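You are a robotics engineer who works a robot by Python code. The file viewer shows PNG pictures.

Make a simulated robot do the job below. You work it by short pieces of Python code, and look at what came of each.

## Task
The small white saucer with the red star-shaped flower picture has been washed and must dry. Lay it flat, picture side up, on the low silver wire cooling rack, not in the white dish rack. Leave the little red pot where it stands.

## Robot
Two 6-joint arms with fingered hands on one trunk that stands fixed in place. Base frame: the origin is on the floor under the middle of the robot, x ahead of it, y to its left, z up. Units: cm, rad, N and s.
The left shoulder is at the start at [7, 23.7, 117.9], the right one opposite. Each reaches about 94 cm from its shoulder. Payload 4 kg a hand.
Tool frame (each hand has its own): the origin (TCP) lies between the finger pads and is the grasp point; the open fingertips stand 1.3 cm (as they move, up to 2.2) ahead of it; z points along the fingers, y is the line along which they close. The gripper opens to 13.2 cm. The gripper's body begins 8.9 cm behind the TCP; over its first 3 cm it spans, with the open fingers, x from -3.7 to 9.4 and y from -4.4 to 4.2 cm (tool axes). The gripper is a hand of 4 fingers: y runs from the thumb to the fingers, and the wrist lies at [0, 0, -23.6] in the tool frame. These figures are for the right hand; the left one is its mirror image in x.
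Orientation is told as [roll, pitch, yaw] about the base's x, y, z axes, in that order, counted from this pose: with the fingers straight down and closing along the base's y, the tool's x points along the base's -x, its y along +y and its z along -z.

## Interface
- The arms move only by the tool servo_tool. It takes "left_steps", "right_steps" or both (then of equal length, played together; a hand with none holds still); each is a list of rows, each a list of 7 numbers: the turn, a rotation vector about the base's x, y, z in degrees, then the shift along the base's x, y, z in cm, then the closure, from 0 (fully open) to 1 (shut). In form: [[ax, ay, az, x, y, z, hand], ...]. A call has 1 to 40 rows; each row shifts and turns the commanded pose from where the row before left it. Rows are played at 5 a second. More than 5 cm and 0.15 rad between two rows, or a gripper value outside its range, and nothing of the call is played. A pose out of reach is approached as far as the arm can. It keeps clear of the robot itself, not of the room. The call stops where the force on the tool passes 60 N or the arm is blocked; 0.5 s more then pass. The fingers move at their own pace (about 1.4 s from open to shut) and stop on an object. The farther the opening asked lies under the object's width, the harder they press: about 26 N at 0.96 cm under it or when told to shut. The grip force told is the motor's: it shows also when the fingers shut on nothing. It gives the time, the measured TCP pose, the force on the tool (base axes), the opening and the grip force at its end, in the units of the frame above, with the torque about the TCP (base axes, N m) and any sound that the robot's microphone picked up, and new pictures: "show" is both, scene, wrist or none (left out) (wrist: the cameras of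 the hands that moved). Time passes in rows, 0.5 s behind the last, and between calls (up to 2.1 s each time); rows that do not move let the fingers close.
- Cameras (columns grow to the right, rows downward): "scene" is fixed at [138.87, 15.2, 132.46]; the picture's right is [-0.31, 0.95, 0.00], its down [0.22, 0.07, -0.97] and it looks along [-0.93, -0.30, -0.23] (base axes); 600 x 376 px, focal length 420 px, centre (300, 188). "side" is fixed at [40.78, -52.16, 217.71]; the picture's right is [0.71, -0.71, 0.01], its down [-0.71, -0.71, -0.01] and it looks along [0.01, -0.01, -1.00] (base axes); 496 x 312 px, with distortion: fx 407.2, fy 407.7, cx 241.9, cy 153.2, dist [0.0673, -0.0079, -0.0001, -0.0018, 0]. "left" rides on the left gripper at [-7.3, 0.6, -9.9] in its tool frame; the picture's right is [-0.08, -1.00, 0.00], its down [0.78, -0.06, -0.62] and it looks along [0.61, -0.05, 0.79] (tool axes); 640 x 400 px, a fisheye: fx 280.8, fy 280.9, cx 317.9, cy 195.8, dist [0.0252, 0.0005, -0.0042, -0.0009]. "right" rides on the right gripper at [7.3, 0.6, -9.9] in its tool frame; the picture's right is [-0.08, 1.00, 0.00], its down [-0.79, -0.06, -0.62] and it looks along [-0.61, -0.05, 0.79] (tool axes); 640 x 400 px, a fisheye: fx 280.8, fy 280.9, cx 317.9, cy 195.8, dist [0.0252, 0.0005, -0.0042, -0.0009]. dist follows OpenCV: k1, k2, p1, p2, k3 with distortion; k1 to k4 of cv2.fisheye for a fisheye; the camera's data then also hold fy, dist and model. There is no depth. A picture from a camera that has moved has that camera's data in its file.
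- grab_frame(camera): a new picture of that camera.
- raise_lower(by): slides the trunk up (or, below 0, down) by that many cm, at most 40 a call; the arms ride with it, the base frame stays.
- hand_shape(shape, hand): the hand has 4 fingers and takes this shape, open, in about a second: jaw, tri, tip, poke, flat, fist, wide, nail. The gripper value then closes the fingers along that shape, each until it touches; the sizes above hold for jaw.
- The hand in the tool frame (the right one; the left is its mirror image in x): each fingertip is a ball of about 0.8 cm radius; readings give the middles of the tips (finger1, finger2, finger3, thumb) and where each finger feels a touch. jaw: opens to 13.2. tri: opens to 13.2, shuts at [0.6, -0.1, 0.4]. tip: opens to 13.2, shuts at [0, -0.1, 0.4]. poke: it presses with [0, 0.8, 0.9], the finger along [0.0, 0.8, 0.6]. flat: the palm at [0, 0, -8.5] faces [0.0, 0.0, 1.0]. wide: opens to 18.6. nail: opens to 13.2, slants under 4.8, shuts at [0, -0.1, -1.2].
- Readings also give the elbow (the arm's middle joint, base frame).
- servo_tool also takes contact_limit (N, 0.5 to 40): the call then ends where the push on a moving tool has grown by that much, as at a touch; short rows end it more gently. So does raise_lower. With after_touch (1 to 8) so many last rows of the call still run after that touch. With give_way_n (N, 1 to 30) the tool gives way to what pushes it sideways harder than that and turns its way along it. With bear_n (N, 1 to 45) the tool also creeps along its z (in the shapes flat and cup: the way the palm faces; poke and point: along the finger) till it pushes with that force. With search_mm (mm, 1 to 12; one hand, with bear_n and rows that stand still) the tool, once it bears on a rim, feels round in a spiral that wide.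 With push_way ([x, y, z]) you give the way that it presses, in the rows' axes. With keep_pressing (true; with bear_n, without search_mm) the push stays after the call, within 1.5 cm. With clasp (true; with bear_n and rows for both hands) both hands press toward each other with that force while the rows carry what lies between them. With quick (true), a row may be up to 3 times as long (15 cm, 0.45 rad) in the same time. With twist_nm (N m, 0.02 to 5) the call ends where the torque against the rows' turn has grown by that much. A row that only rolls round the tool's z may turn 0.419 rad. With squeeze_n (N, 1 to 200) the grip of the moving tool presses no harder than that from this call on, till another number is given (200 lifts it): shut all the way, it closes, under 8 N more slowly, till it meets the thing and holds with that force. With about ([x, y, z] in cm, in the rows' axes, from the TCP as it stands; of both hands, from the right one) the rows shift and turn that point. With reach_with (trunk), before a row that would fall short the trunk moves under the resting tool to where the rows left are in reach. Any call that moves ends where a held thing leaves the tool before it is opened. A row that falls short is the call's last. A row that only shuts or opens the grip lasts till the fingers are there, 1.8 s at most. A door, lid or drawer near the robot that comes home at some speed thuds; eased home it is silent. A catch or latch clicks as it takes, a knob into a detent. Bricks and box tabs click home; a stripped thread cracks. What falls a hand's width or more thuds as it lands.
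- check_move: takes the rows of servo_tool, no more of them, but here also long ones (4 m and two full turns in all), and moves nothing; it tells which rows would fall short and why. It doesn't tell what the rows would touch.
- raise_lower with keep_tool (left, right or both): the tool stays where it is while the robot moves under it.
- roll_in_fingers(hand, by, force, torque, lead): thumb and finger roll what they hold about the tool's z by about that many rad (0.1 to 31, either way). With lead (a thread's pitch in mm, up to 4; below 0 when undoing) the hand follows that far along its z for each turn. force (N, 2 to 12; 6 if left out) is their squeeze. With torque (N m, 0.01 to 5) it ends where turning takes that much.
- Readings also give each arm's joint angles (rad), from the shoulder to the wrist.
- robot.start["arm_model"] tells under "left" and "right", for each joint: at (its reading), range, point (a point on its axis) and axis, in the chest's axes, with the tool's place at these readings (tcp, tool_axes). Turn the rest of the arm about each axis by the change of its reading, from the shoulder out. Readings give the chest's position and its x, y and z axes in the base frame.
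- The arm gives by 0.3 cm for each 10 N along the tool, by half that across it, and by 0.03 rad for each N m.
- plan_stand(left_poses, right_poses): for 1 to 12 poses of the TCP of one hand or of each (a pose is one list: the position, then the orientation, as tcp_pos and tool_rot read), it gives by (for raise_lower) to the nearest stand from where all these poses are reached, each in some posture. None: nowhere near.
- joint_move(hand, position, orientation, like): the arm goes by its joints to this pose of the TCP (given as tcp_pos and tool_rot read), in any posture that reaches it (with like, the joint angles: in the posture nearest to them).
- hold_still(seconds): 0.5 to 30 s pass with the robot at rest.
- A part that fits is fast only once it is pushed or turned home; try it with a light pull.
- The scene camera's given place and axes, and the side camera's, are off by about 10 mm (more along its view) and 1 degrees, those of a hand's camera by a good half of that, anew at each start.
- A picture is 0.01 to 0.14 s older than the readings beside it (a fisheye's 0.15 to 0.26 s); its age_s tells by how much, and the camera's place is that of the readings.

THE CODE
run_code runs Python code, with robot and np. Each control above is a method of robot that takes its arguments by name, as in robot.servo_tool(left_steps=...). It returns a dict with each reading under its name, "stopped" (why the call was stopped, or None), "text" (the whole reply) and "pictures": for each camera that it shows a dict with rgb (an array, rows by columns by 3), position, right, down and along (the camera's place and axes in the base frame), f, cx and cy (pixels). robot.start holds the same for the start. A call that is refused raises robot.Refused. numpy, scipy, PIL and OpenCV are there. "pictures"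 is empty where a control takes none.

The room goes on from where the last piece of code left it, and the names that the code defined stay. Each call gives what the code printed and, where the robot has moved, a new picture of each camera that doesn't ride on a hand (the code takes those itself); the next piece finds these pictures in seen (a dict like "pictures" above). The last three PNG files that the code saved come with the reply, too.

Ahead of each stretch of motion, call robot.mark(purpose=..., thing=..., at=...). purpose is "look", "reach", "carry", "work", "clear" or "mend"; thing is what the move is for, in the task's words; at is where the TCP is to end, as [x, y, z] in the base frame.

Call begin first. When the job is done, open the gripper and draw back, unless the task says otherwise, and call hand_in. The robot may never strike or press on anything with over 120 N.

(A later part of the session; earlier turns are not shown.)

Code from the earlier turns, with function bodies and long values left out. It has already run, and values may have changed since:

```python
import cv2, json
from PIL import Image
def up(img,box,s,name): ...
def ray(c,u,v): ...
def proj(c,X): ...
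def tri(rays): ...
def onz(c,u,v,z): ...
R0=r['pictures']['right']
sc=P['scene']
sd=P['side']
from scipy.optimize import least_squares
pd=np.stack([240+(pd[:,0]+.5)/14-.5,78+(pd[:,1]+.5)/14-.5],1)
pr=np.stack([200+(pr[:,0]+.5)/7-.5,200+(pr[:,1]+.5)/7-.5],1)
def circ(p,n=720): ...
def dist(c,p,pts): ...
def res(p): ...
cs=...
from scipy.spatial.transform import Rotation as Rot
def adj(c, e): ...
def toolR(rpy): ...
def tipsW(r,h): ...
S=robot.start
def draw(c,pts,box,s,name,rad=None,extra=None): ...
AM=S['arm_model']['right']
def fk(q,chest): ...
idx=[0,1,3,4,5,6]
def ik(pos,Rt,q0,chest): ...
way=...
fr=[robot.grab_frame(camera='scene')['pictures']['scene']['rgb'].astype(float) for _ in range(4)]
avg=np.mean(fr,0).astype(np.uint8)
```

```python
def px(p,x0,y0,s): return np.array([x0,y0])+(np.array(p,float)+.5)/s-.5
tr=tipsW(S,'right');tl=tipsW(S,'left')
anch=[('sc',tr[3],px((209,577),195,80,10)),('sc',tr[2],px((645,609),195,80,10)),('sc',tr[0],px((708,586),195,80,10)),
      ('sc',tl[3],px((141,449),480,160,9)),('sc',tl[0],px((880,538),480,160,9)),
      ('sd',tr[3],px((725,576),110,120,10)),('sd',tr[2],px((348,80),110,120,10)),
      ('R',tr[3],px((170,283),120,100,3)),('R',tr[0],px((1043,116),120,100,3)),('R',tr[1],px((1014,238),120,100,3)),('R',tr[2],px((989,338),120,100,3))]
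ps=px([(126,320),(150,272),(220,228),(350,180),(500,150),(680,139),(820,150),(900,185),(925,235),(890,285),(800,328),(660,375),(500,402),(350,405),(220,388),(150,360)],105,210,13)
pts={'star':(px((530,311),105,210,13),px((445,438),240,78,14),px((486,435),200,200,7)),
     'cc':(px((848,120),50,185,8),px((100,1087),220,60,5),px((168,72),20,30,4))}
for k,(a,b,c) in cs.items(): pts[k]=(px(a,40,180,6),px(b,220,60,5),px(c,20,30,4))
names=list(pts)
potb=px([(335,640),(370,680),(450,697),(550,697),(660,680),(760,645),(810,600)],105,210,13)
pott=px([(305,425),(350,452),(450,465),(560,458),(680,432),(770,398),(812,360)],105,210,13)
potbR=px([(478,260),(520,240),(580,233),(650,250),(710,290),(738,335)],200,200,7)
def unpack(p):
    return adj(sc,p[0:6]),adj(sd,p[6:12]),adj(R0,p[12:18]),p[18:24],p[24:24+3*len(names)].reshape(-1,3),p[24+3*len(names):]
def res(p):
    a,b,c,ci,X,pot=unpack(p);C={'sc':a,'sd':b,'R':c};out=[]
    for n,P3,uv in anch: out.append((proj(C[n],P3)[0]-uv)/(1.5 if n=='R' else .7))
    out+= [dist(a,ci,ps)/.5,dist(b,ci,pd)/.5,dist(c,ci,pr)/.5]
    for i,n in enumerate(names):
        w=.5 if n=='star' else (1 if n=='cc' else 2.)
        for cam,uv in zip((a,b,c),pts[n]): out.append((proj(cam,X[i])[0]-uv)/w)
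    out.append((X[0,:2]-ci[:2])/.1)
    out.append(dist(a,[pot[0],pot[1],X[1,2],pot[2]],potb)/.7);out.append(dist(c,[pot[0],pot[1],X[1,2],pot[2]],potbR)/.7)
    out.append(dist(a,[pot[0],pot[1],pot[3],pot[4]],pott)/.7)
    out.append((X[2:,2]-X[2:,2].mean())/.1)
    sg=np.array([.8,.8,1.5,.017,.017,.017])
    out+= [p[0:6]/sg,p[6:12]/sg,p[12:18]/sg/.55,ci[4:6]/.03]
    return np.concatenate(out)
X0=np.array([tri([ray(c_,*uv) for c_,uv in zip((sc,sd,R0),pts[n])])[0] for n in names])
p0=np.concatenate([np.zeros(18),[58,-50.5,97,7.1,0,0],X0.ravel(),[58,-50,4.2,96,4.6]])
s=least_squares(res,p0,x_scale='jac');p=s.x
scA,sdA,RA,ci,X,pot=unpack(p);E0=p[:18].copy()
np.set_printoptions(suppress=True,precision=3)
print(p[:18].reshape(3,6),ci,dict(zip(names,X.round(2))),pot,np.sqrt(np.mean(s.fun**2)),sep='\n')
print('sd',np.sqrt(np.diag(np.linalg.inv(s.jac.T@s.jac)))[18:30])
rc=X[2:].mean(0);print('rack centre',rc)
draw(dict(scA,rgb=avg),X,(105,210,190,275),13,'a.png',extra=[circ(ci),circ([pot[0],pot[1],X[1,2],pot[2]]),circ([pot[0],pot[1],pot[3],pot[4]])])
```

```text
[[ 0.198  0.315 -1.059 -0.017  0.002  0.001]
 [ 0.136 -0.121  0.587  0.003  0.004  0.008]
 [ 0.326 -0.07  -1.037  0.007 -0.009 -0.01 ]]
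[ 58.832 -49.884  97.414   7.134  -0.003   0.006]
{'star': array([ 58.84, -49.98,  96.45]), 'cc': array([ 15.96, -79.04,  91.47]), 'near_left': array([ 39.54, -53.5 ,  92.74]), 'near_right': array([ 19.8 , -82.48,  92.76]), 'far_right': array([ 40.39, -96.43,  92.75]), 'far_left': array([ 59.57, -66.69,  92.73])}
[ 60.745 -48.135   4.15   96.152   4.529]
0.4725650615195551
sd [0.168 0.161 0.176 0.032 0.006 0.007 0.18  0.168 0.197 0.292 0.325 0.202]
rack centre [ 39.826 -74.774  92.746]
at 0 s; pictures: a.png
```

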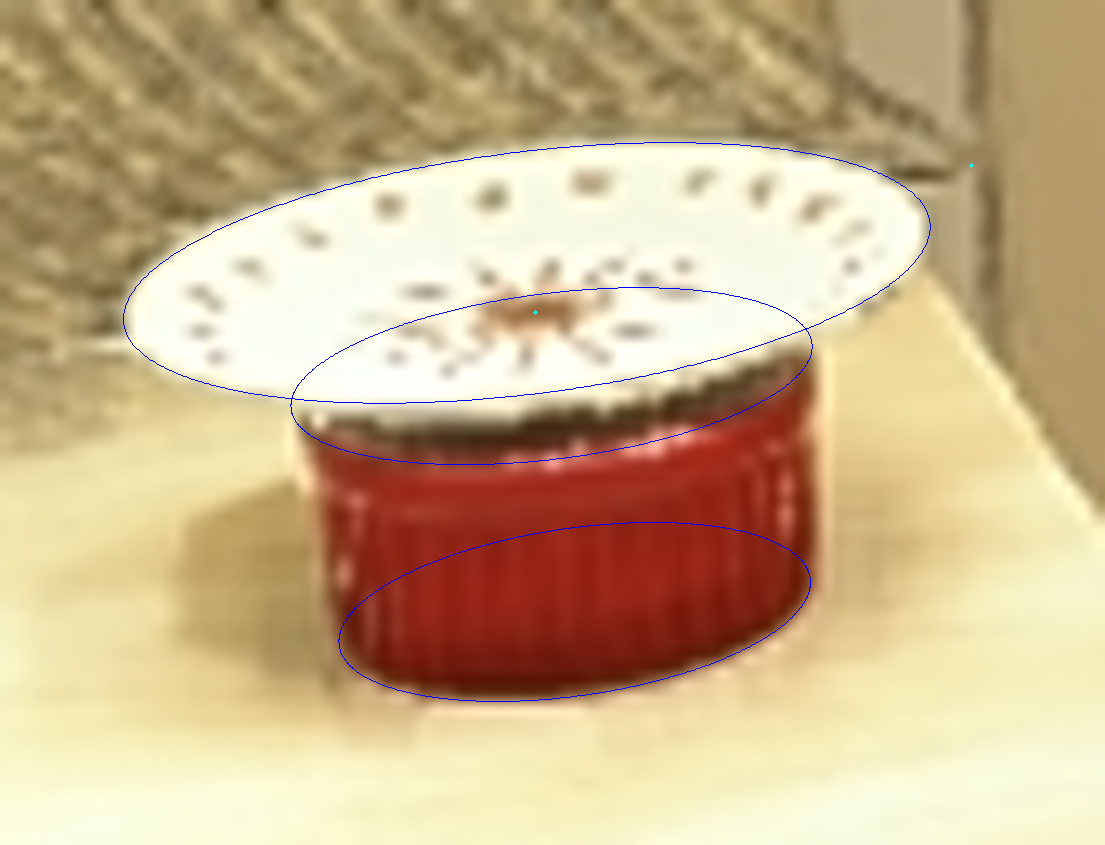

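```python
for tgt in [(39.8,-74.8),(41.3,-73),(42,-72)]:
  for dz in (-8,-10,-12,-14):
    way=[np.array(x,float) for x in [(28.4,-38.9,117+dz),(58.8,-49.9,102.5),(58.8,-49.9,97.3),(58.8,-49.9,100.5),(*tgt,99),(*tgt,94),(*tgt,106)]]
    ch=np.array([0,-.09,117.85+dz]);q=np.array(AM['at']);out=[];mx=0
    for a,b in zip(way[:-1],way[1:]):
        for t in np.linspace(0,1,6)[1:]:
            q,e=ik(a+(b-a)*t,toolR([0,0,0]),q,ch);mx=max(mx,q[1])
        out.append((float(q[1].round(2)),float(q[5].round(2)),float(round(e,2))))
    print(tgt,dz,round(mx,2),out)
print(robot.plan_stand(right_poses=[[58.8,-49.9,103,0,0,0],[58.8,-49.9,97.3,0,0,0],[40.5,-74,94,0,0,0],[40.5,-74,104,0,0,0]])['text'])
```

```text
(39.8, -74.8) -8 2.58 [(2.58, 1.27, 0.0), (2.56, 1.16, 0.0), (2.57, 1.22, 0.0), (1.8, 1.69, 0.0), (1.57, 1.79, 0.07), (1.16, 2.37, 0.0)]
(39.8, -74.8) -10 2.6 [(2.6, 1.31, 0.0), (2.57, 1.2, 0.0), (2.58, 1.27, 0.0), (1.86, 1.68, 0.0), (1.69, 1.72, 0.0), (2.03, 1.72, 0.0)]
(39.8, -74.8) -12 2.61 [(2.61, 1.36, 0.0), (2.58, 1.24, 0.0), (2.6, 1.31, 0.0), (1.91, 1.69, 0.0), (1.77, 1.69, 0.0), (2.08, 1.73, 0.0)]
(39.8, -74.8) -14 2.62 [(2.62, 1.41, 0.0), (2.59, 1.29, 0.0), (2.61, 1.36, 0.0), (1.96, 1.7, 0.0), (1.83, 1.68, 0.0), (2.12, 1.76, 0.0)]
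(41.3, -73) -8 2.58 [(2.58, 1.27, 0.0), (2.56, 1.16, 0.0), (2.57, 1.22, 0.0), (1.85, 1.63, 0.0), (1.71, 1.64, 0.0), (2.02, 1.67, 0.0)]
(41.3, -73) -10 2.6 [(2.6, 1.31, 0.0), (2.57, 1.2, 0.0), (2.58, 1.27, 0.0), (1.9, 1.64, 0.0), (1.77, 1.63, 0.0), (2.06, 1.69, 0.0)]
(41.3, -73) -12 2.61 [(2.61, 1.36, 0.0), (2.58, 1.24, 0.0), (2.6, 1.31, 0.0), (1.95, 1.65, 0.0), (1.82, 1.63, 0.0), (2.1, 1.71, 0.0)]
(41.3, -73) -14 2.62 [(2.62, 1.41, 0.0), (2.59, 1.29, 0.0), (2.61, 1.36, 0.0), (1.99, 1.66, 0.0), (1.88, 1.64, 0.0), (2.15, 1.73, 0.0)]
(42, -72) -8 2.58 [(2.58, 1.27, 0.0), (2.56, 1.16, 0.0), (2.57, 1.22, 0.0), (1.87, 1.61, 0.0), (1.75, 1.6, 0.0), (2.03, 1.66, 0.0)]
(42, -72) -10 2.6 [(2.6, 1.31, 0.0), (2.57, 1.2, 0.0), (2.58, 1.27, 0.0), (1.92, 1.62, 0.0), (1.8, 1.6, 0.0), (2.07, 1.68, 0.0)]
(42, -72) -12 2.61 [(2.61, 1.36, 0.0), (2.58, 1.24, 0.0), (2.6, 1.31, 0.0), (1.96, 1.63, 0.0), (1.85, 1.61, 0.0), (2.12, 1.7, 0.0)]
(42, -72) -14 2.62 [(2.62, 1.41, 0.0), (2.59, 1.29, 0.0), (2.61, 1.36, 0.0), (2.01, 1.65, 0.0), (1.9, 1.62, 0.0), (2.16, 1.72, 0.0)]
by: 20.0
at 0 s; pictures: scene, side
```

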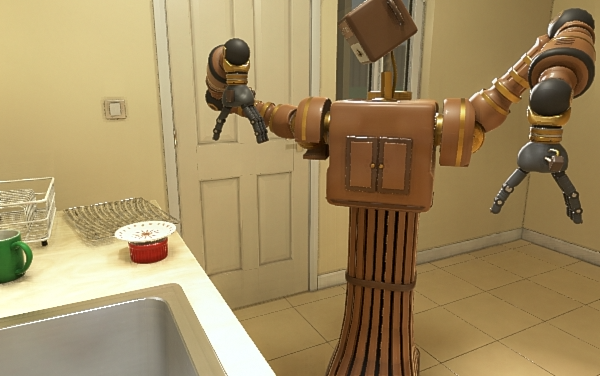

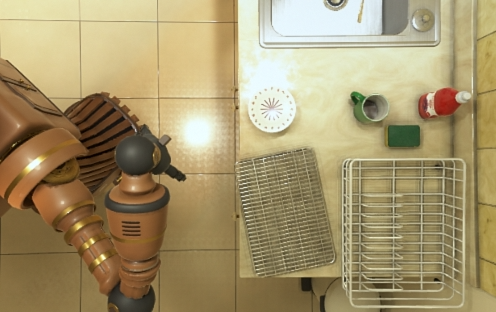

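```python
def smooth_rows(points,n,hand0,hand1=None):
    # Bezier through control points, eased in and out
    from math import comb
    Pn=np.array(points,float);m=len(Pn)-1
    tt=np.linspace(0,1,400)
    C=sum(comb(m,i)*(tt**i*(1-tt)**(m-i))[:,None]*Pn[i] for i in range(m+1))
    L=np.r_[0,np.cumsum(np.linalg.norm(np.diff(C,axis=0),axis=1))]
    u=np.linspace(0,1,n+1);u=(1-np.cos(np.pi*u))/2
    Q=np.stack([np.interp(u*L[-1],L,C[:,k]) for k in range(3)],1)
    h=np.linspace(hand0,hand0 if hand1 is None else hand1,n+1)[1:]
    return [[0,0,0,*map(float,d),float(hh)] for d,hh in zip(np.diff(Q,axis=0),h)]
hover=np.array([58.8,-49.9,103.5])
rows=smooth_rows([S['right_tcp_pos'],[55,-48.5,113],hover],13,0,0.12)
chk=robot.check_move(right_steps=rows)['text'];print(chk)
if 'would fall short' not in chk:
    robot.mark(purpose='reach',thing='small white saucer',at=[58.8,-49.9,97.3])
    r1=robot.hand_shape(shape='wide',hand='right');print(r1['right_fingertips'],r1['right_width'])
    r2=robot.servo_tool(right_steps=rows,show='none');print(r2['text'])
    R1=robot.grab_frame(camera='right')['pictures']['right']
    up(R1['rgb'],(0,0,640,400),2,'a.png')
```

```text
every row is in reach
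right fingertips at the last pose, as now bent (base frame): [[56.5, -42.5, 103.0], [58.8, -42.5, 103.0], [61.1, -42.5, 103.0], [58.8, -57.4, 103.1]]
[[2.3, 10.1, -1.24], [-0.01, 10.06, -1.19], [-2.39, 10.15, -1.22], [0.07, -10.13, -1.5]] 18.44
t: 4.0
left_tcp_pos: [43.53, 37.03, 105.89]
left_tool_rot: [0.0, 0.0, 0.001]
left_force: [0.2, -0.9, 0.0]
left_ft_torque: [0.02, -0.02, 0.02]
left_width: 13.16
left_grasp_force: 0.0
left_shape: jaw
left_fingertips: [[-2.32, 7.36, 0.47], [0.03, 7.39, 0.45], [2.36, 7.4, 0.47], [-0.02, -7.57, 0.4]]
left_joint angles: [-0.152, 2.477, 0.0, 2.091, -0.794, 1.026, -1.204]
left_elbow: [14.38, 45.54, 145.27]
right_tcp_pos: [58.83, -49.9, 103.44]
right_tool_rot: [0.001, 0.0, 0.0]
right_force: [-0.1, -0.8, -0.4]
right_ft_torque: [0.01, 0.0, 0.0]
right_width: 16.66
right_grasp_force: 0.1
right_shape: wide
right_fingertips: [[2.26, 8.97, -0.47], [0.0, 9.04, -0.47], [-2.37, 9.03, -0.47], [-0.07, -9.08, -0.69]]
right_joint angles: [-0.651, 2.548, 0.0, 1.337, -0.518, 1.119, 1.426]
right_elbow: [27.78, -43.77, 139.51]
right joints allow a turn about the tool's z of: [1.571, -4.363]
trunk travel left (down, up): [-66.2, 27.8]
chest position: [-0.01, -0.08, 117.84]
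chest axes: [[1.0, 0.0, -0.0003], [0.0, 1.0, -0.0001], [0.0003, 0.0001, 1.0]]
at 4 s; pictures: scene, side, a.png
```

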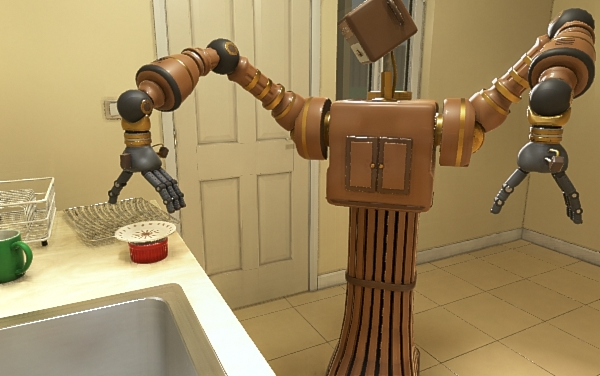

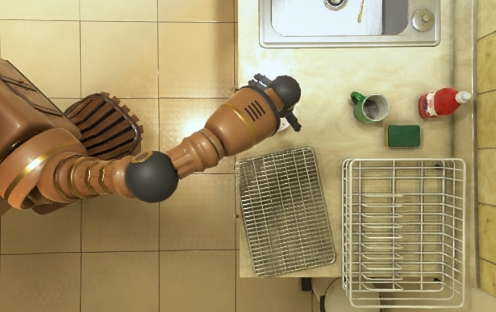

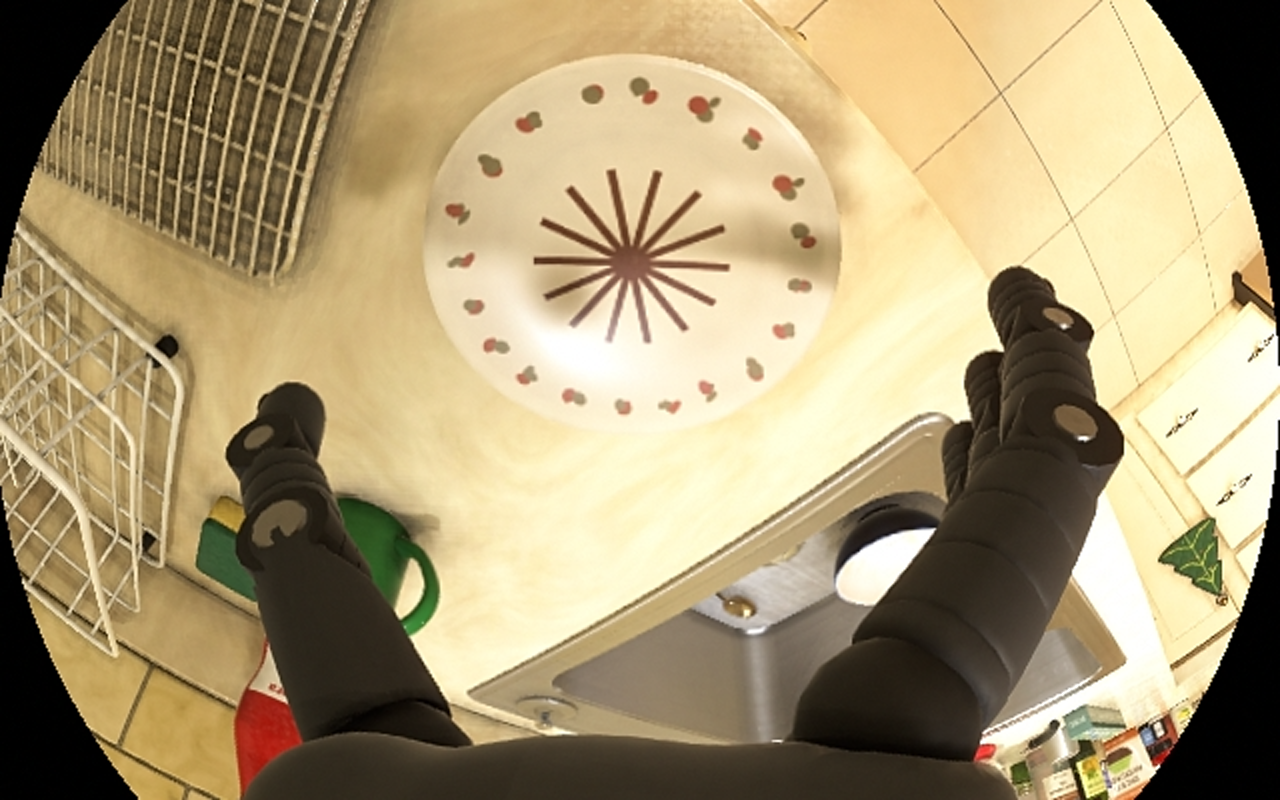

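```python
R1A=adj(R1,E0[12:18]);t2=tipsW(r2,'right')
fr=[robot.grab_frame(camera='scene')['pictures']['scene']['rgb'].astype(float) for _ in range(4)]
avg1=np.mean(fr,0).astype(np.uint8)
draw(R1A,np.vstack([X[0]]),(190,10,440,235),4,'a.png',extra=[circ(ci)])
draw(R1A,t2,(100,110,580,290),3,'b.png',0.8)
draw(dict(scA,rgb=avg1),t2,(95,160,200,270),10,'c.png',0.8,extra=[circ(ci)])
```

```text
at 4 s; pictures: a.png, b.png, c.png
```

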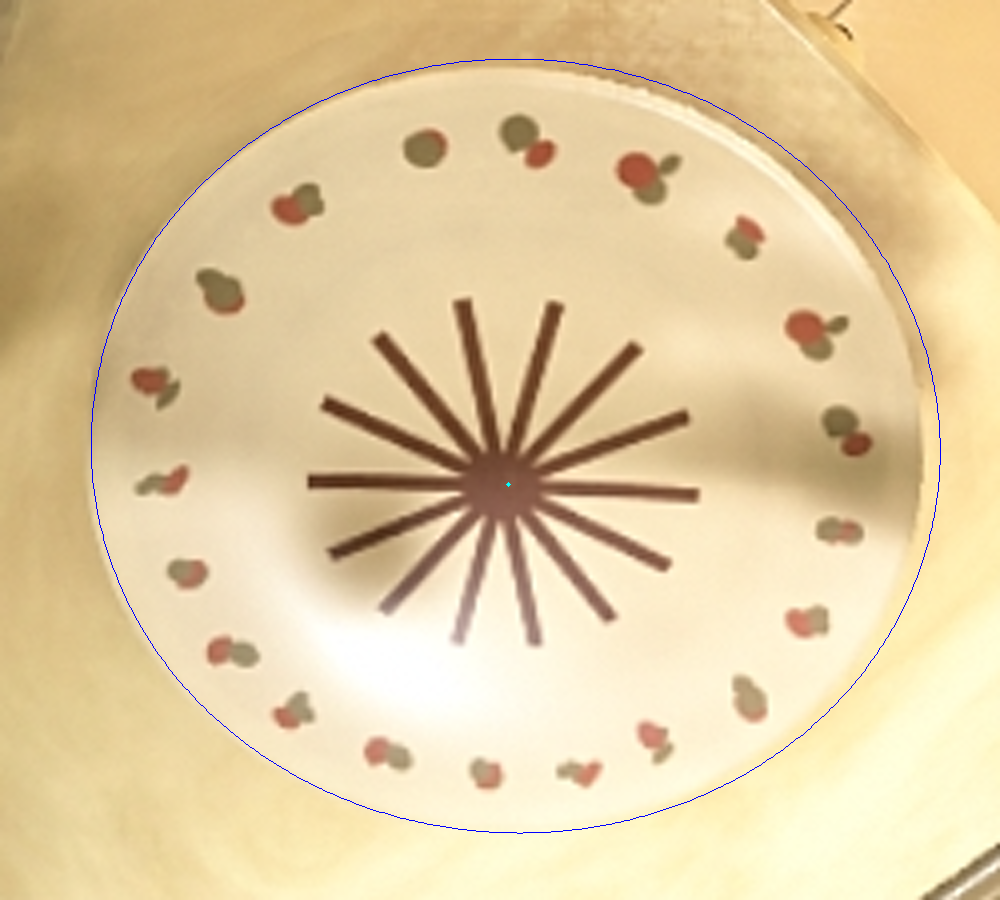

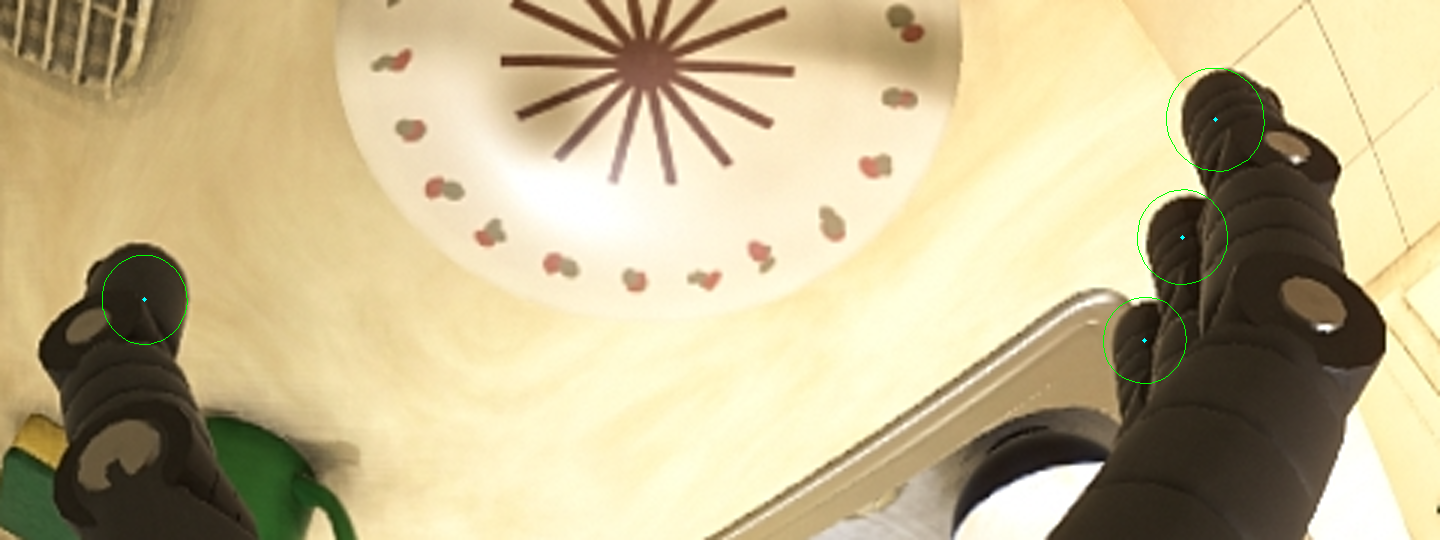

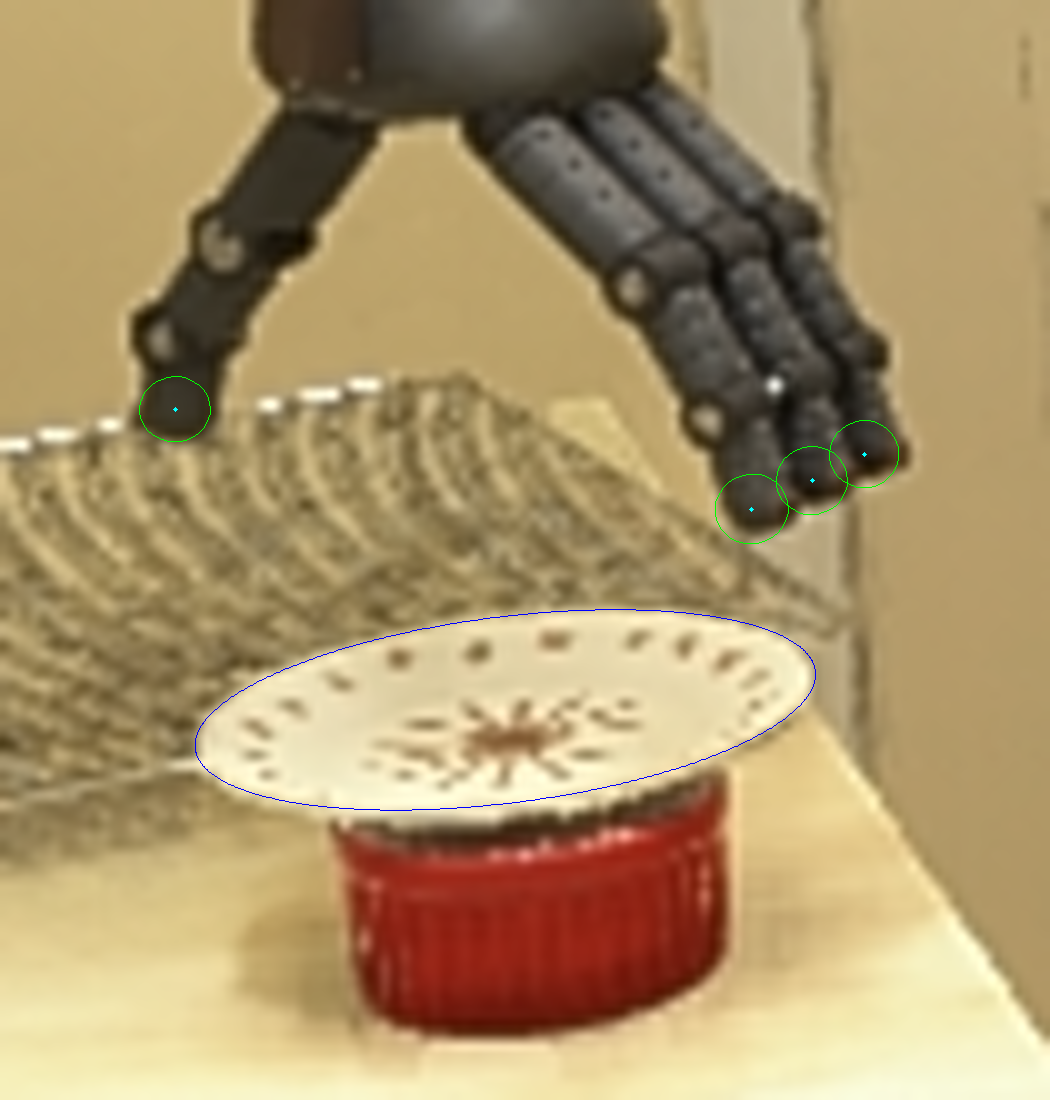

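```python
pr1=px([(88,450),(105,345),(160,245),(260,142),(380,84),(500,66),(620,82),(740,135),(850,235),(910,345),(923,450),(905,565),(830,700),(720,785),(530,833),(370,803),(230,728),(125,600)],190,10,4)
anch1=[('sc',t2[3],px((177,402),95,160,10)),('sc',t2[2],px((754,499),95,160,10)),('sc',t2[1],px((817,471),95,160,10)),('sc',t2[0],px((871,447),95,160,10)),
       ('R',t2[3],px((140,289),100,110,3)),('R',t2[0],px((1228,118),100,110,3)),('R',t2[1],px((1190,240),100,110,3)),('R',t2[2],px((1153,341),100,110,3))]
def res2(p):
    a,b,c,ci,X,pot=unpack(p);c1=adj(R1,p[12:18]);C={'sc':a,'R':c1}
    out=[res(p),dist(c1,ci,pr1)/.8,(proj(c1,X[0])[0]-px((503,487),190,10,4))/.7,(proj(c1,X[5])[0]-px((284,286),0,0,2))/3]
    for n,P3,uv in anch1: out.append((proj(C[n],P3)[0]-uv)/(2 if n=='R' else .7))
    return np.concatenate(out)
s=least_squares(res2,p,x_scale='jac');p=s.x
scA,sdA,RA,ci,X,pot=unpack(p);E0=p[:18].copy()
print(p[:18].reshape(3,6),ci,dict(zip(names,X.round(2))),pot,np.sqrt(np.mean(s.fun**2)),sep='\n')
print('sd',np.sqrt(np.diag(np.linalg.inv(s.jac.T@s.jac)))[18:30])
rc=X[2:].mean(0);print('rack centre',rc)
```

```text
[[ 0.189  0.53  -1.281 -0.016  0.002 -0.001]
 [-0.017 -0.319  0.276  0.001  0.007  0.009]
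 [ 0.351 -0.023 -1.006  0.01  -0.011 -0.011]]
[ 58.956 -50.043  97.174   7.123  -0.002   0.004]
{'star': array([ 58.97, -50.11,  96.23]), 'cc': array([ 15.84, -79.42,  91.24]), 'near_left': array([ 39.56, -53.65,  92.59]), 'near_right': array([ 19.73, -82.82,  92.6 ]), 'far_right': array([ 40.41, -96.81,  92.59]), 'far_left': array([ 59.72, -67.01,  92.58])}
[ 60.826 -48.263   4.161  95.924   4.543]
0.5860494190423234
sd [0.048 0.045 0.065 0.026 0.005 0.006 0.067 0.056 0.108 0.179 0.287 0.118]
rack centre [ 39.855 -75.072  92.59 ]
at 4 s; pictures: none, as the robot has not moved
```

```python
g=np.array([58.97,-50.05,96.98]);cur=np.array([58.8,-49.9,103.5])
rows=smooth_rows([cur,[g[0],g[1],101],g],6,0.12,0.16)
robot.mark(purpose='reach',thing='small white saucer',at=g.tolist())
r3=robot.servo_tool(right_steps=rows,contact_limit=4,show='none')
def brief(r):
    for l in r['text'].split('\n'):
        if not l.startswith(('left_','chest axes')): print(l)
brief(r3)
R2=robot.grab_frame(camera='right')['pictures']['right']
t3=tipsW(r3,'right')
draw(adj(R2,E0[12:18]),t3,(60,20,580,340),2,'a.png',0.8,extra=[circ(ci)])
fr=[robot.grab_frame(camera='scene')['pictures']['scene']['rgb'].astype(float) for _ in range(4)]
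avg2=np.mean(fr,0).astype(np.uint8)
up(avg2,(95,180,200,270),10,'b.png')
```

```text
t: 7.1
right_tcp_pos: [58.96, -49.91, 96.85]
right_tool_rot: [0.001, 0.002, 0.0]
right_force: [1.1, 0.1, 0.5]
right_ft_torque: [0.02, -0.02, 0.01]
right_width: 16.0
right_grasp_force: 0.0
right_shape: wide
right_fingertips: [[2.29, 8.45, -0.24], [0.03, 8.47, -0.18], [-2.31, 8.54, -0.17], [0.07, -8.79, -0.43]]
right_joint angles: [-0.757, 2.531, 0.0, 1.363, -0.524, 0.99, 1.428]
right_elbow: [29.37, -44.2, 137.38]
right joints allow a turn about the tool's z of: [1.571, -4.363]
trunk travel left (down, up): [-66.2, 27.8]
chest position: [0.0, -0.09, 117.84]
at 7 s; pictures: scene, side, a.png, b.png
```

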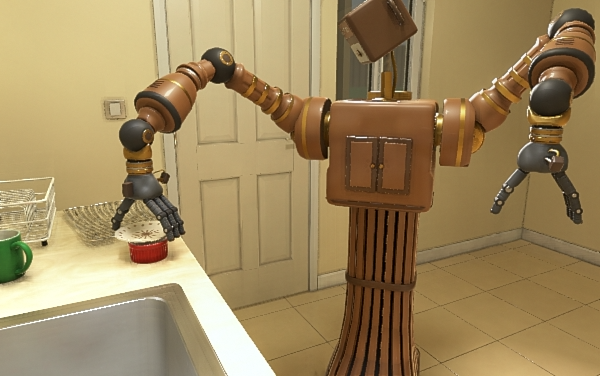

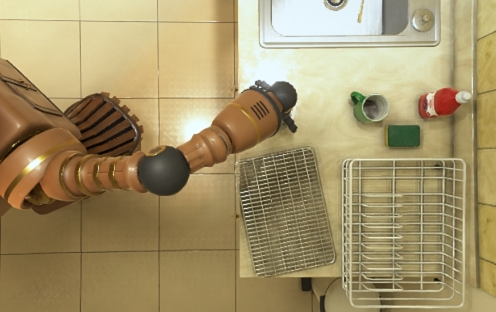

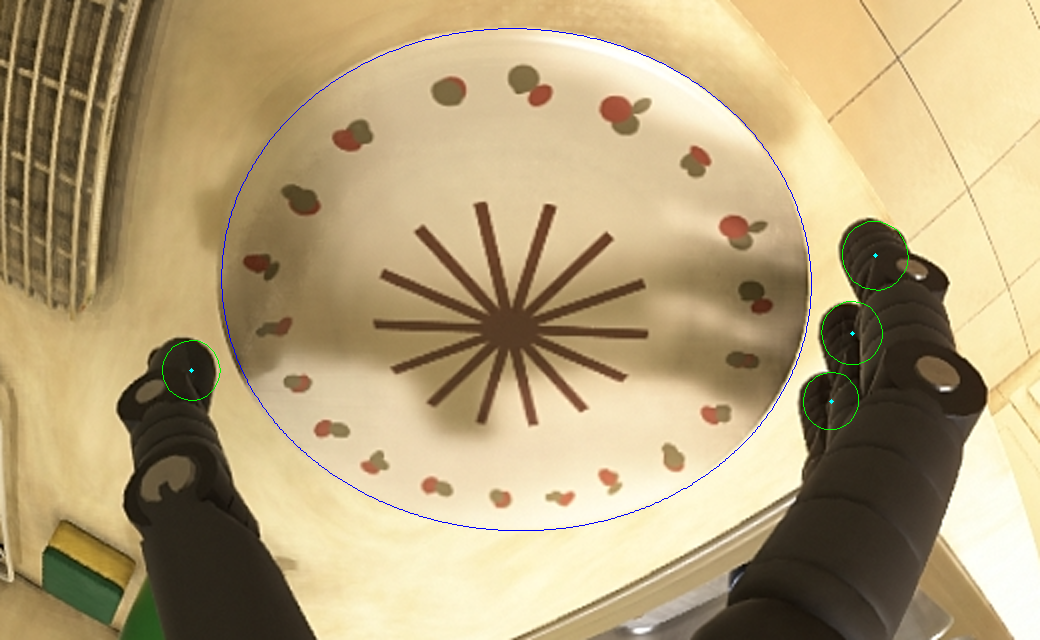

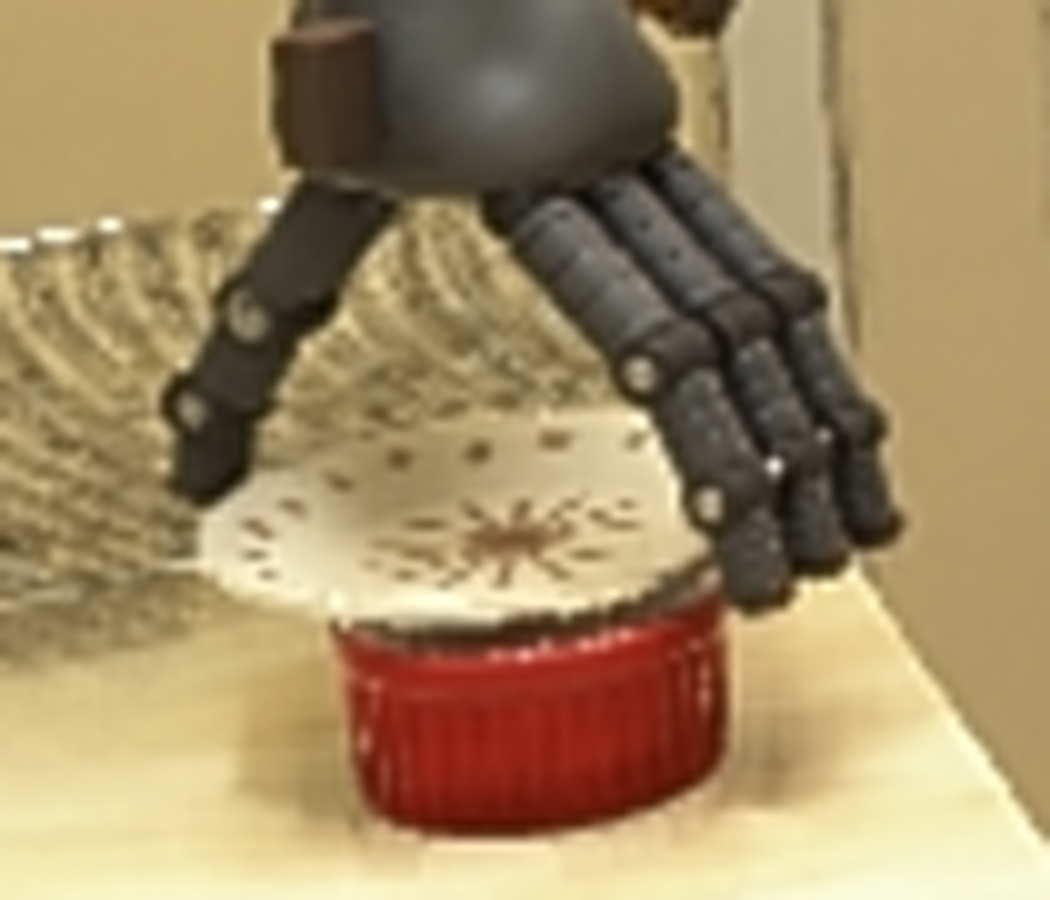

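```python
rows=[[0,0,0,0,0,0,h] for h in (0.19,0.22,0.25,0.28,0.32,0.4,0.5,0.5,0.5)]
r4=robot.servo_tool(right_steps=rows,squeeze_n=10,show='none');brief(r4)
R3=robot.grab_frame(camera='right')['pictures']['right']
t4=tipsW(r4,'right');print(t4)
draw(adj(R3,E0[12:18]),t4,(60,20,580,340),2,'a.png',0.8,extra=[circ(ci)])
def sceneavg(n=4): return np.mean([robot.grab_frame(camera='scene')['pictures']['scene']['rgb'].astype(float) for _ in range(n)],0).astype(np.uint8)
up(sceneavg(),(95,180,200,270),10,'b.png')
```

```text
t: 10.5
right_tcp_pos: [58.99, -49.96, 97.05]
right_tool_rot: [-0.001, 0.0, 0.0]
right_force: [-0.2, 0.5, 0.7]
right_mean force: [0.12, 0.02, 0.47]
right_ft_torque: [-0.02, -0.03, 0.01]
right_width: 13.52
right_grasp_force: 10.2
right_shape: wide
right_fingertips: [[2.29, 7.66, 0.24], [-0.02, 8.0, 0.12], [-2.3, 7.74, 0.27], [-0.04, -7.51, 0.29]]
right_touch: [[2.17, 6.94, -0.43], [-0.06, 7.31, -0.41], [-2.21, 6.92, -0.3], [0.02, -6.71, -0.41]]
right_joint angles: [-0.756, 2.531, 0.0, 1.363, -0.524, 0.99, 1.429]
right_elbow: [29.37, -44.2, 137.38]
right joints allow a turn about the tool's z of: [1.571, -4.363]
trunk travel left (down, up): [-66.2, 27.8]
chest position: [-0.01, -0.08, 117.84]
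[[ 56.7   -42.3    96.802]
 [ 59.01  -41.96   96.922]
 [ 61.29  -42.22   96.772]
 [ 59.03  -57.47   96.768]]
at 11 s; pictures: scene, side, a.png, b.png
```

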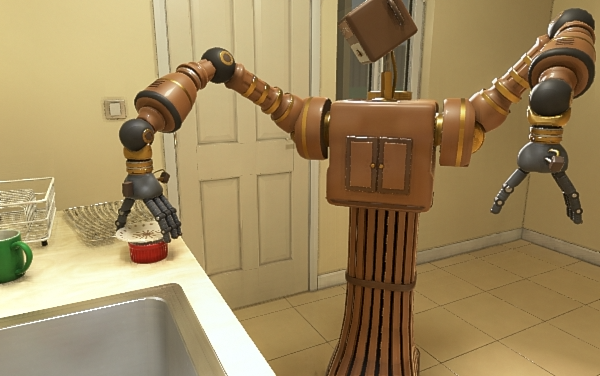

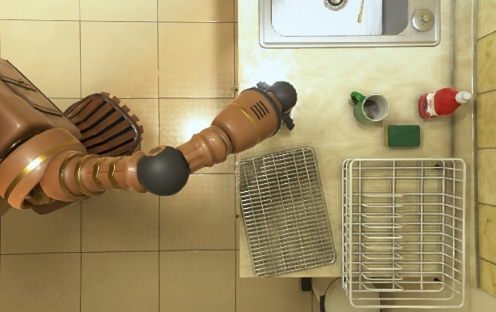

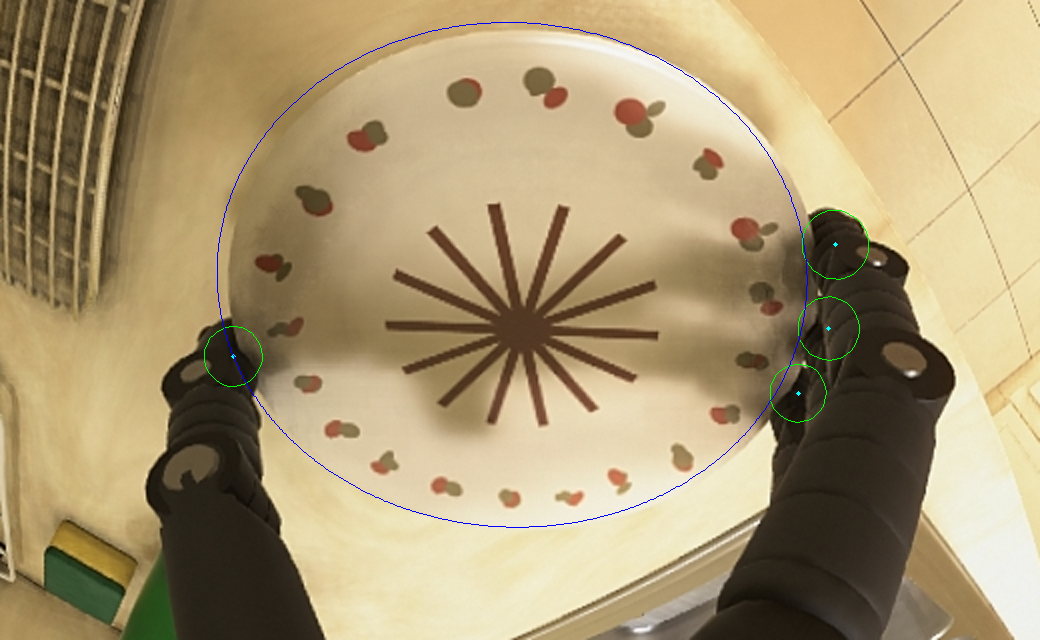

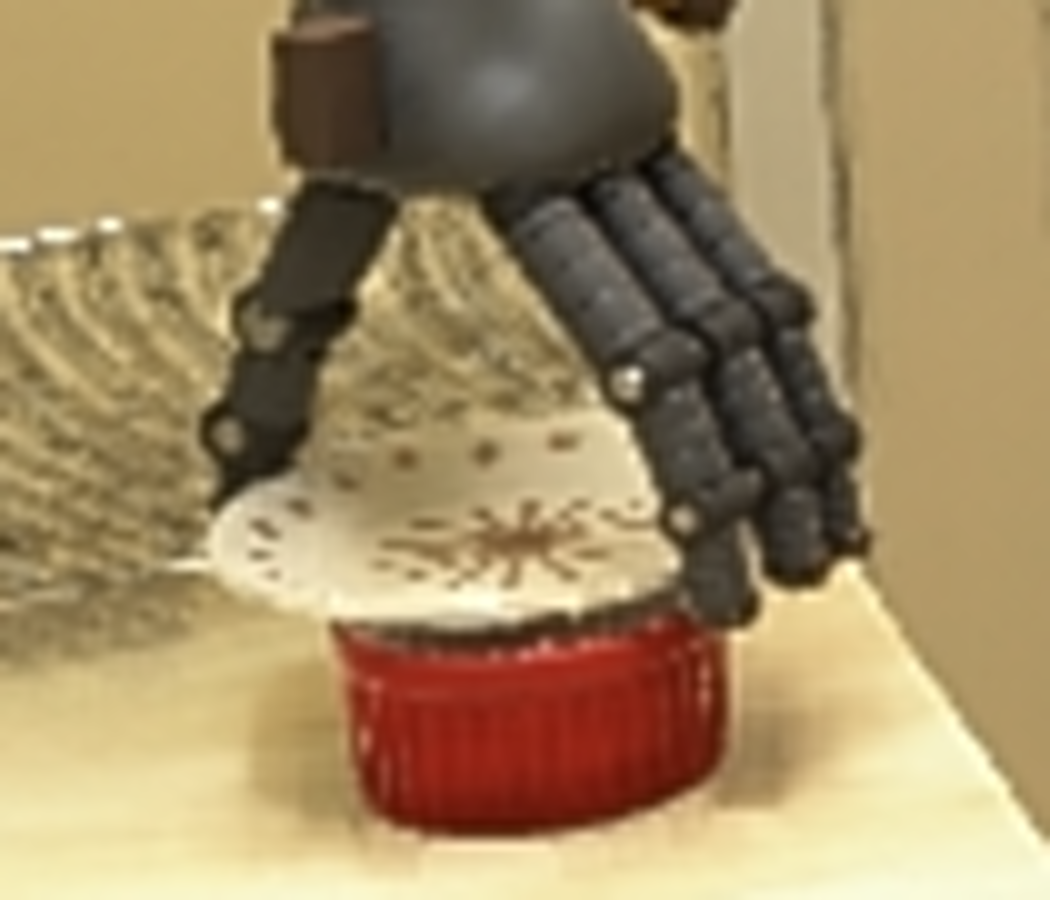

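```python
robot.mark(purpose='carry',thing='small white saucer',at=[41.0,-73.3,93.8])
rows=[[0,0,0,0,0,d,0.5] for d in (0.3,0.7,1.0,1.0,0.7,0.3)]
r5=robot.servo_tool(right_steps=rows,show='none');brief(r5)
R4=robot.grab_frame(camera='right')['pictures']['right']
up(R4['rgb'],(60,20,580,340),2,'a.png')
avg4=sceneavg();up(avg4,(95,170,200,270),10,'b.png')
```

```text
t: 12.0
right_tcp_pos: [59.01, -50.03, 100.94]
right_tool_rot: [0.001, 0.0, 0.0]
right_force: [0.4, 0.4, -1.2]
right_ft_torque: [0.0, 0.01, -0.05]
right_width: 13.5
right_grasp_force: 10.1
right_shape: wide
right_fingertips: [[2.29, 7.66, 0.24], [-0.02, 8.0, 0.12], [-2.35, 7.6, 0.35], [-0.04, -7.51, 0.29]]
right_touch: [[2.17, 6.93, -0.42], [0.02, 7.34, -0.38], [-2.29, 6.89, -0.42], [0.08, -6.73, -0.27]]
right_joint angles: [-0.693, 2.541, 0.0, 1.344, -0.518, 1.072, 1.424]
right_elbow: [28.3, -43.69, 138.74]
right joints allow a turn about the tool's z of: [1.571, -4.363]
trunk travel left (down, up): [-66.2, 27.8]
chest position: [0.0, -0.1, 117.84]
at 12 s; pictures: scene, side, a.png, b.png
```

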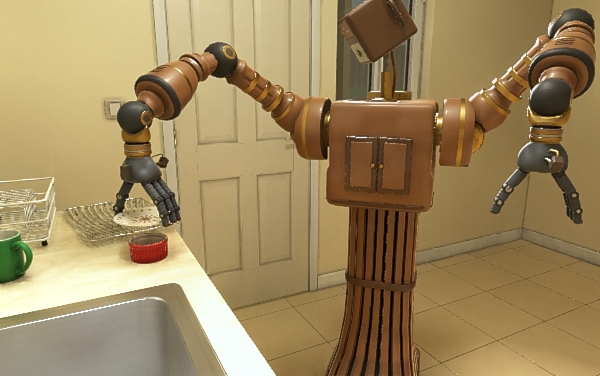

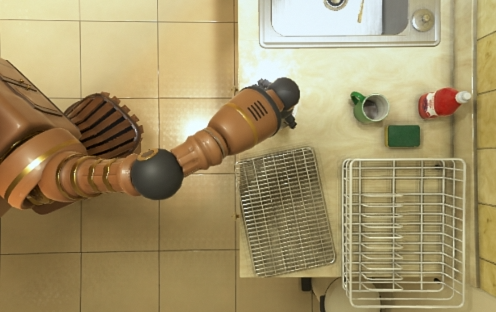

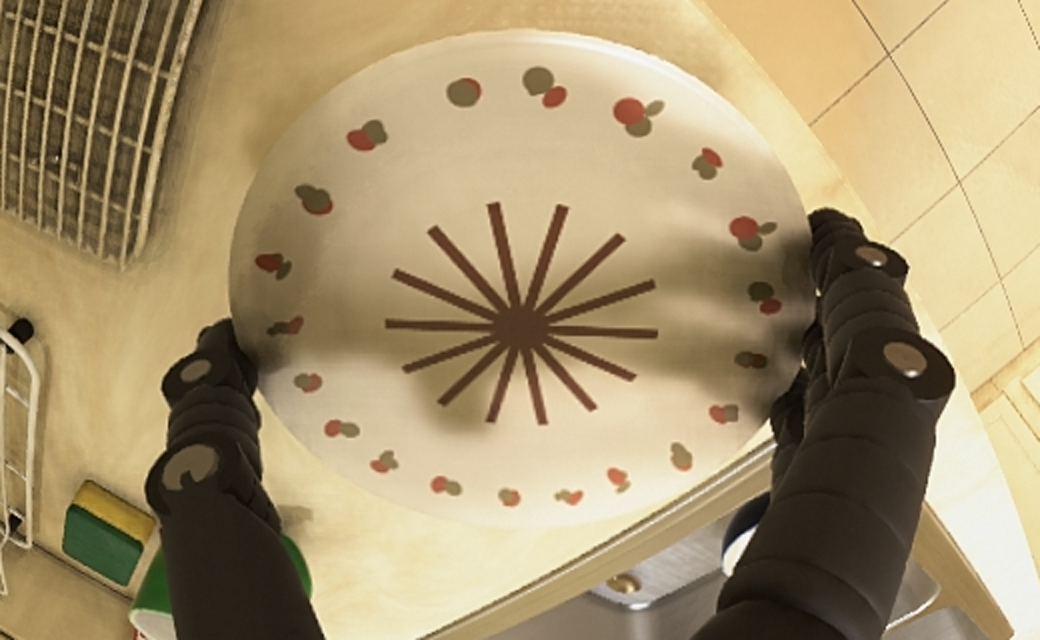

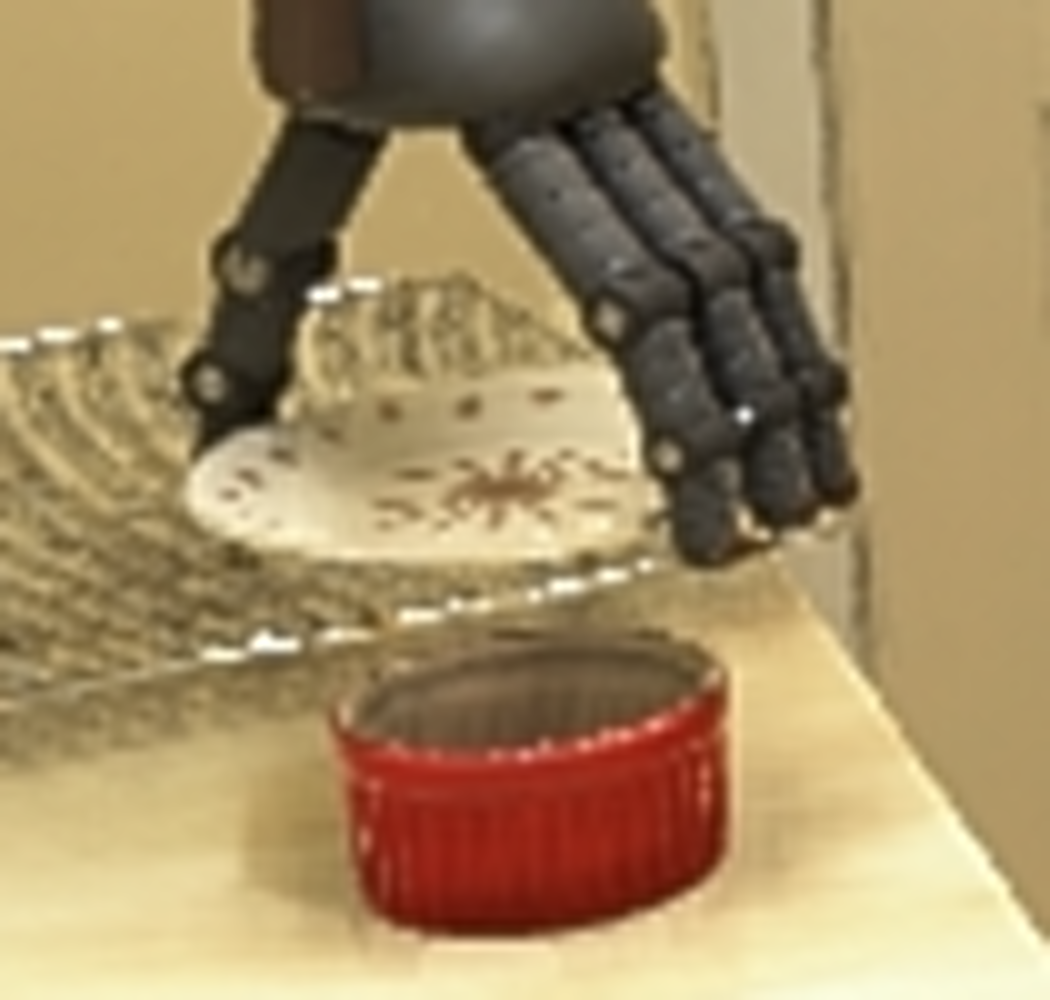

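```python
cur=np.array([58.97,-50.05,100.98]);tg=np.array([40.9,-73.7,105.3])
rows=smooth_rows([cur,[54,-56.5,105],tg],16,0.5)
chk=robot.check_move(right_steps=rows+[[0,0,0,0,0,-2.2,0.5]])['text'];print(chk)
if 'every row is in reach' in chk:
    robot.mark(purpose='carry',thing='small white saucer',at=[40.9,-73.7,93.7])
    r6=robot.servo_tool(right_steps=rows,show='none');brief(r6)
    R5=robot.grab_frame(camera='right')['pictures']['right']
    up(R5['rgb'],(0,0,640,400),2,'a.png')
    if r6['stopped'] is None and r6['right_width']>13 and abs(r6['right_tcp_pos'][2]-105.3)<.5:
        r7=robot.raise_lower(by=-9.5);brief(r7)
        R6=robot.grab_frame(camera='right')['pictures']['right']
        up(R6['rgb'],(0,0,640,400),2,'b.png')
        up(sceneavg(),(50,160,200,270),7,'c.png')
```

```text
every row is in reach
right fingertips at the last pose, as now bent (base frame): [[38.6, -66.0, 102.8], [40.9, -65.7, 103.0], [43.2, -66.1, 102.8], [40.9, -81.2, 102.8]]
t: 15.7
right_tcp_pos: [40.91, -73.75, 105.32]
right_tool_rot: [0.001, 0.0, 0.0]
right_force: [-0.4, -0.5, -1.9]
right_ft_torque: [0.03, 0.02, 0.0]
right_width: 13.64
right_grasp_force: 9.8
right_shape: wide
right_fingertips: [[2.32, 7.65, 0.37], [-0.02, 8.02, 0.33], [-2.3, 7.55, 0.43], [-0.04, -7.51, 0.29]]
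right_touch: [[2.23, 6.94, -0.22], [-0.02, 7.27, -0.17], [-2.21, 6.9, -0.19], [0.05, -6.67, -0.27]]
right_joint angles: [-0.012, 1.796, 0.0, 1.194, -1.356, 1.642, 1.203]
right_elbow: [10.16, -58.68, 126.17]
right joints allow a turn about the tool's z of: [1.745, -4.189]
trunk travel left (down, up): [-66.2, 27.8]
chest position: [0.0, -0.12, 117.84]
t: 17.4
right_tcp_pos: [40.92, -73.68, 95.84]
right_tool_rot: [0.001, 0.0, 0.0]
right_force: [-0.4, -0.3, -2.4]
right_ft_torque: [0.03, -0.04, -0.01]
right_width: 13.63
right_grasp_force: 10.1
right_shape: wide
right_fingertips: [[2.32, 7.65, 0.37], [-0.08, 7.86, 0.27], [-2.3, 7.55, 0.43], [-0.04, -7.51, 0.29]]
right_touch: [[2.12, 6.91, -0.17], [-0.04, 7.28, -0.26], [-2.29, 6.8, -0.22], [0.06, -6.67, -0.31]]
right_joint angles: [-0.012, 1.792, 0.0, 1.196, -1.361, 1.641, 1.204]
right_elbow: [10.32, -58.75, 116.31]
trunk travel left (down, up): [-56.7, 37.3]
chest position: [0.05, 0.07, 108.58]
at 17 s; pictures: scene, side, a.png, b.png, c.png
```

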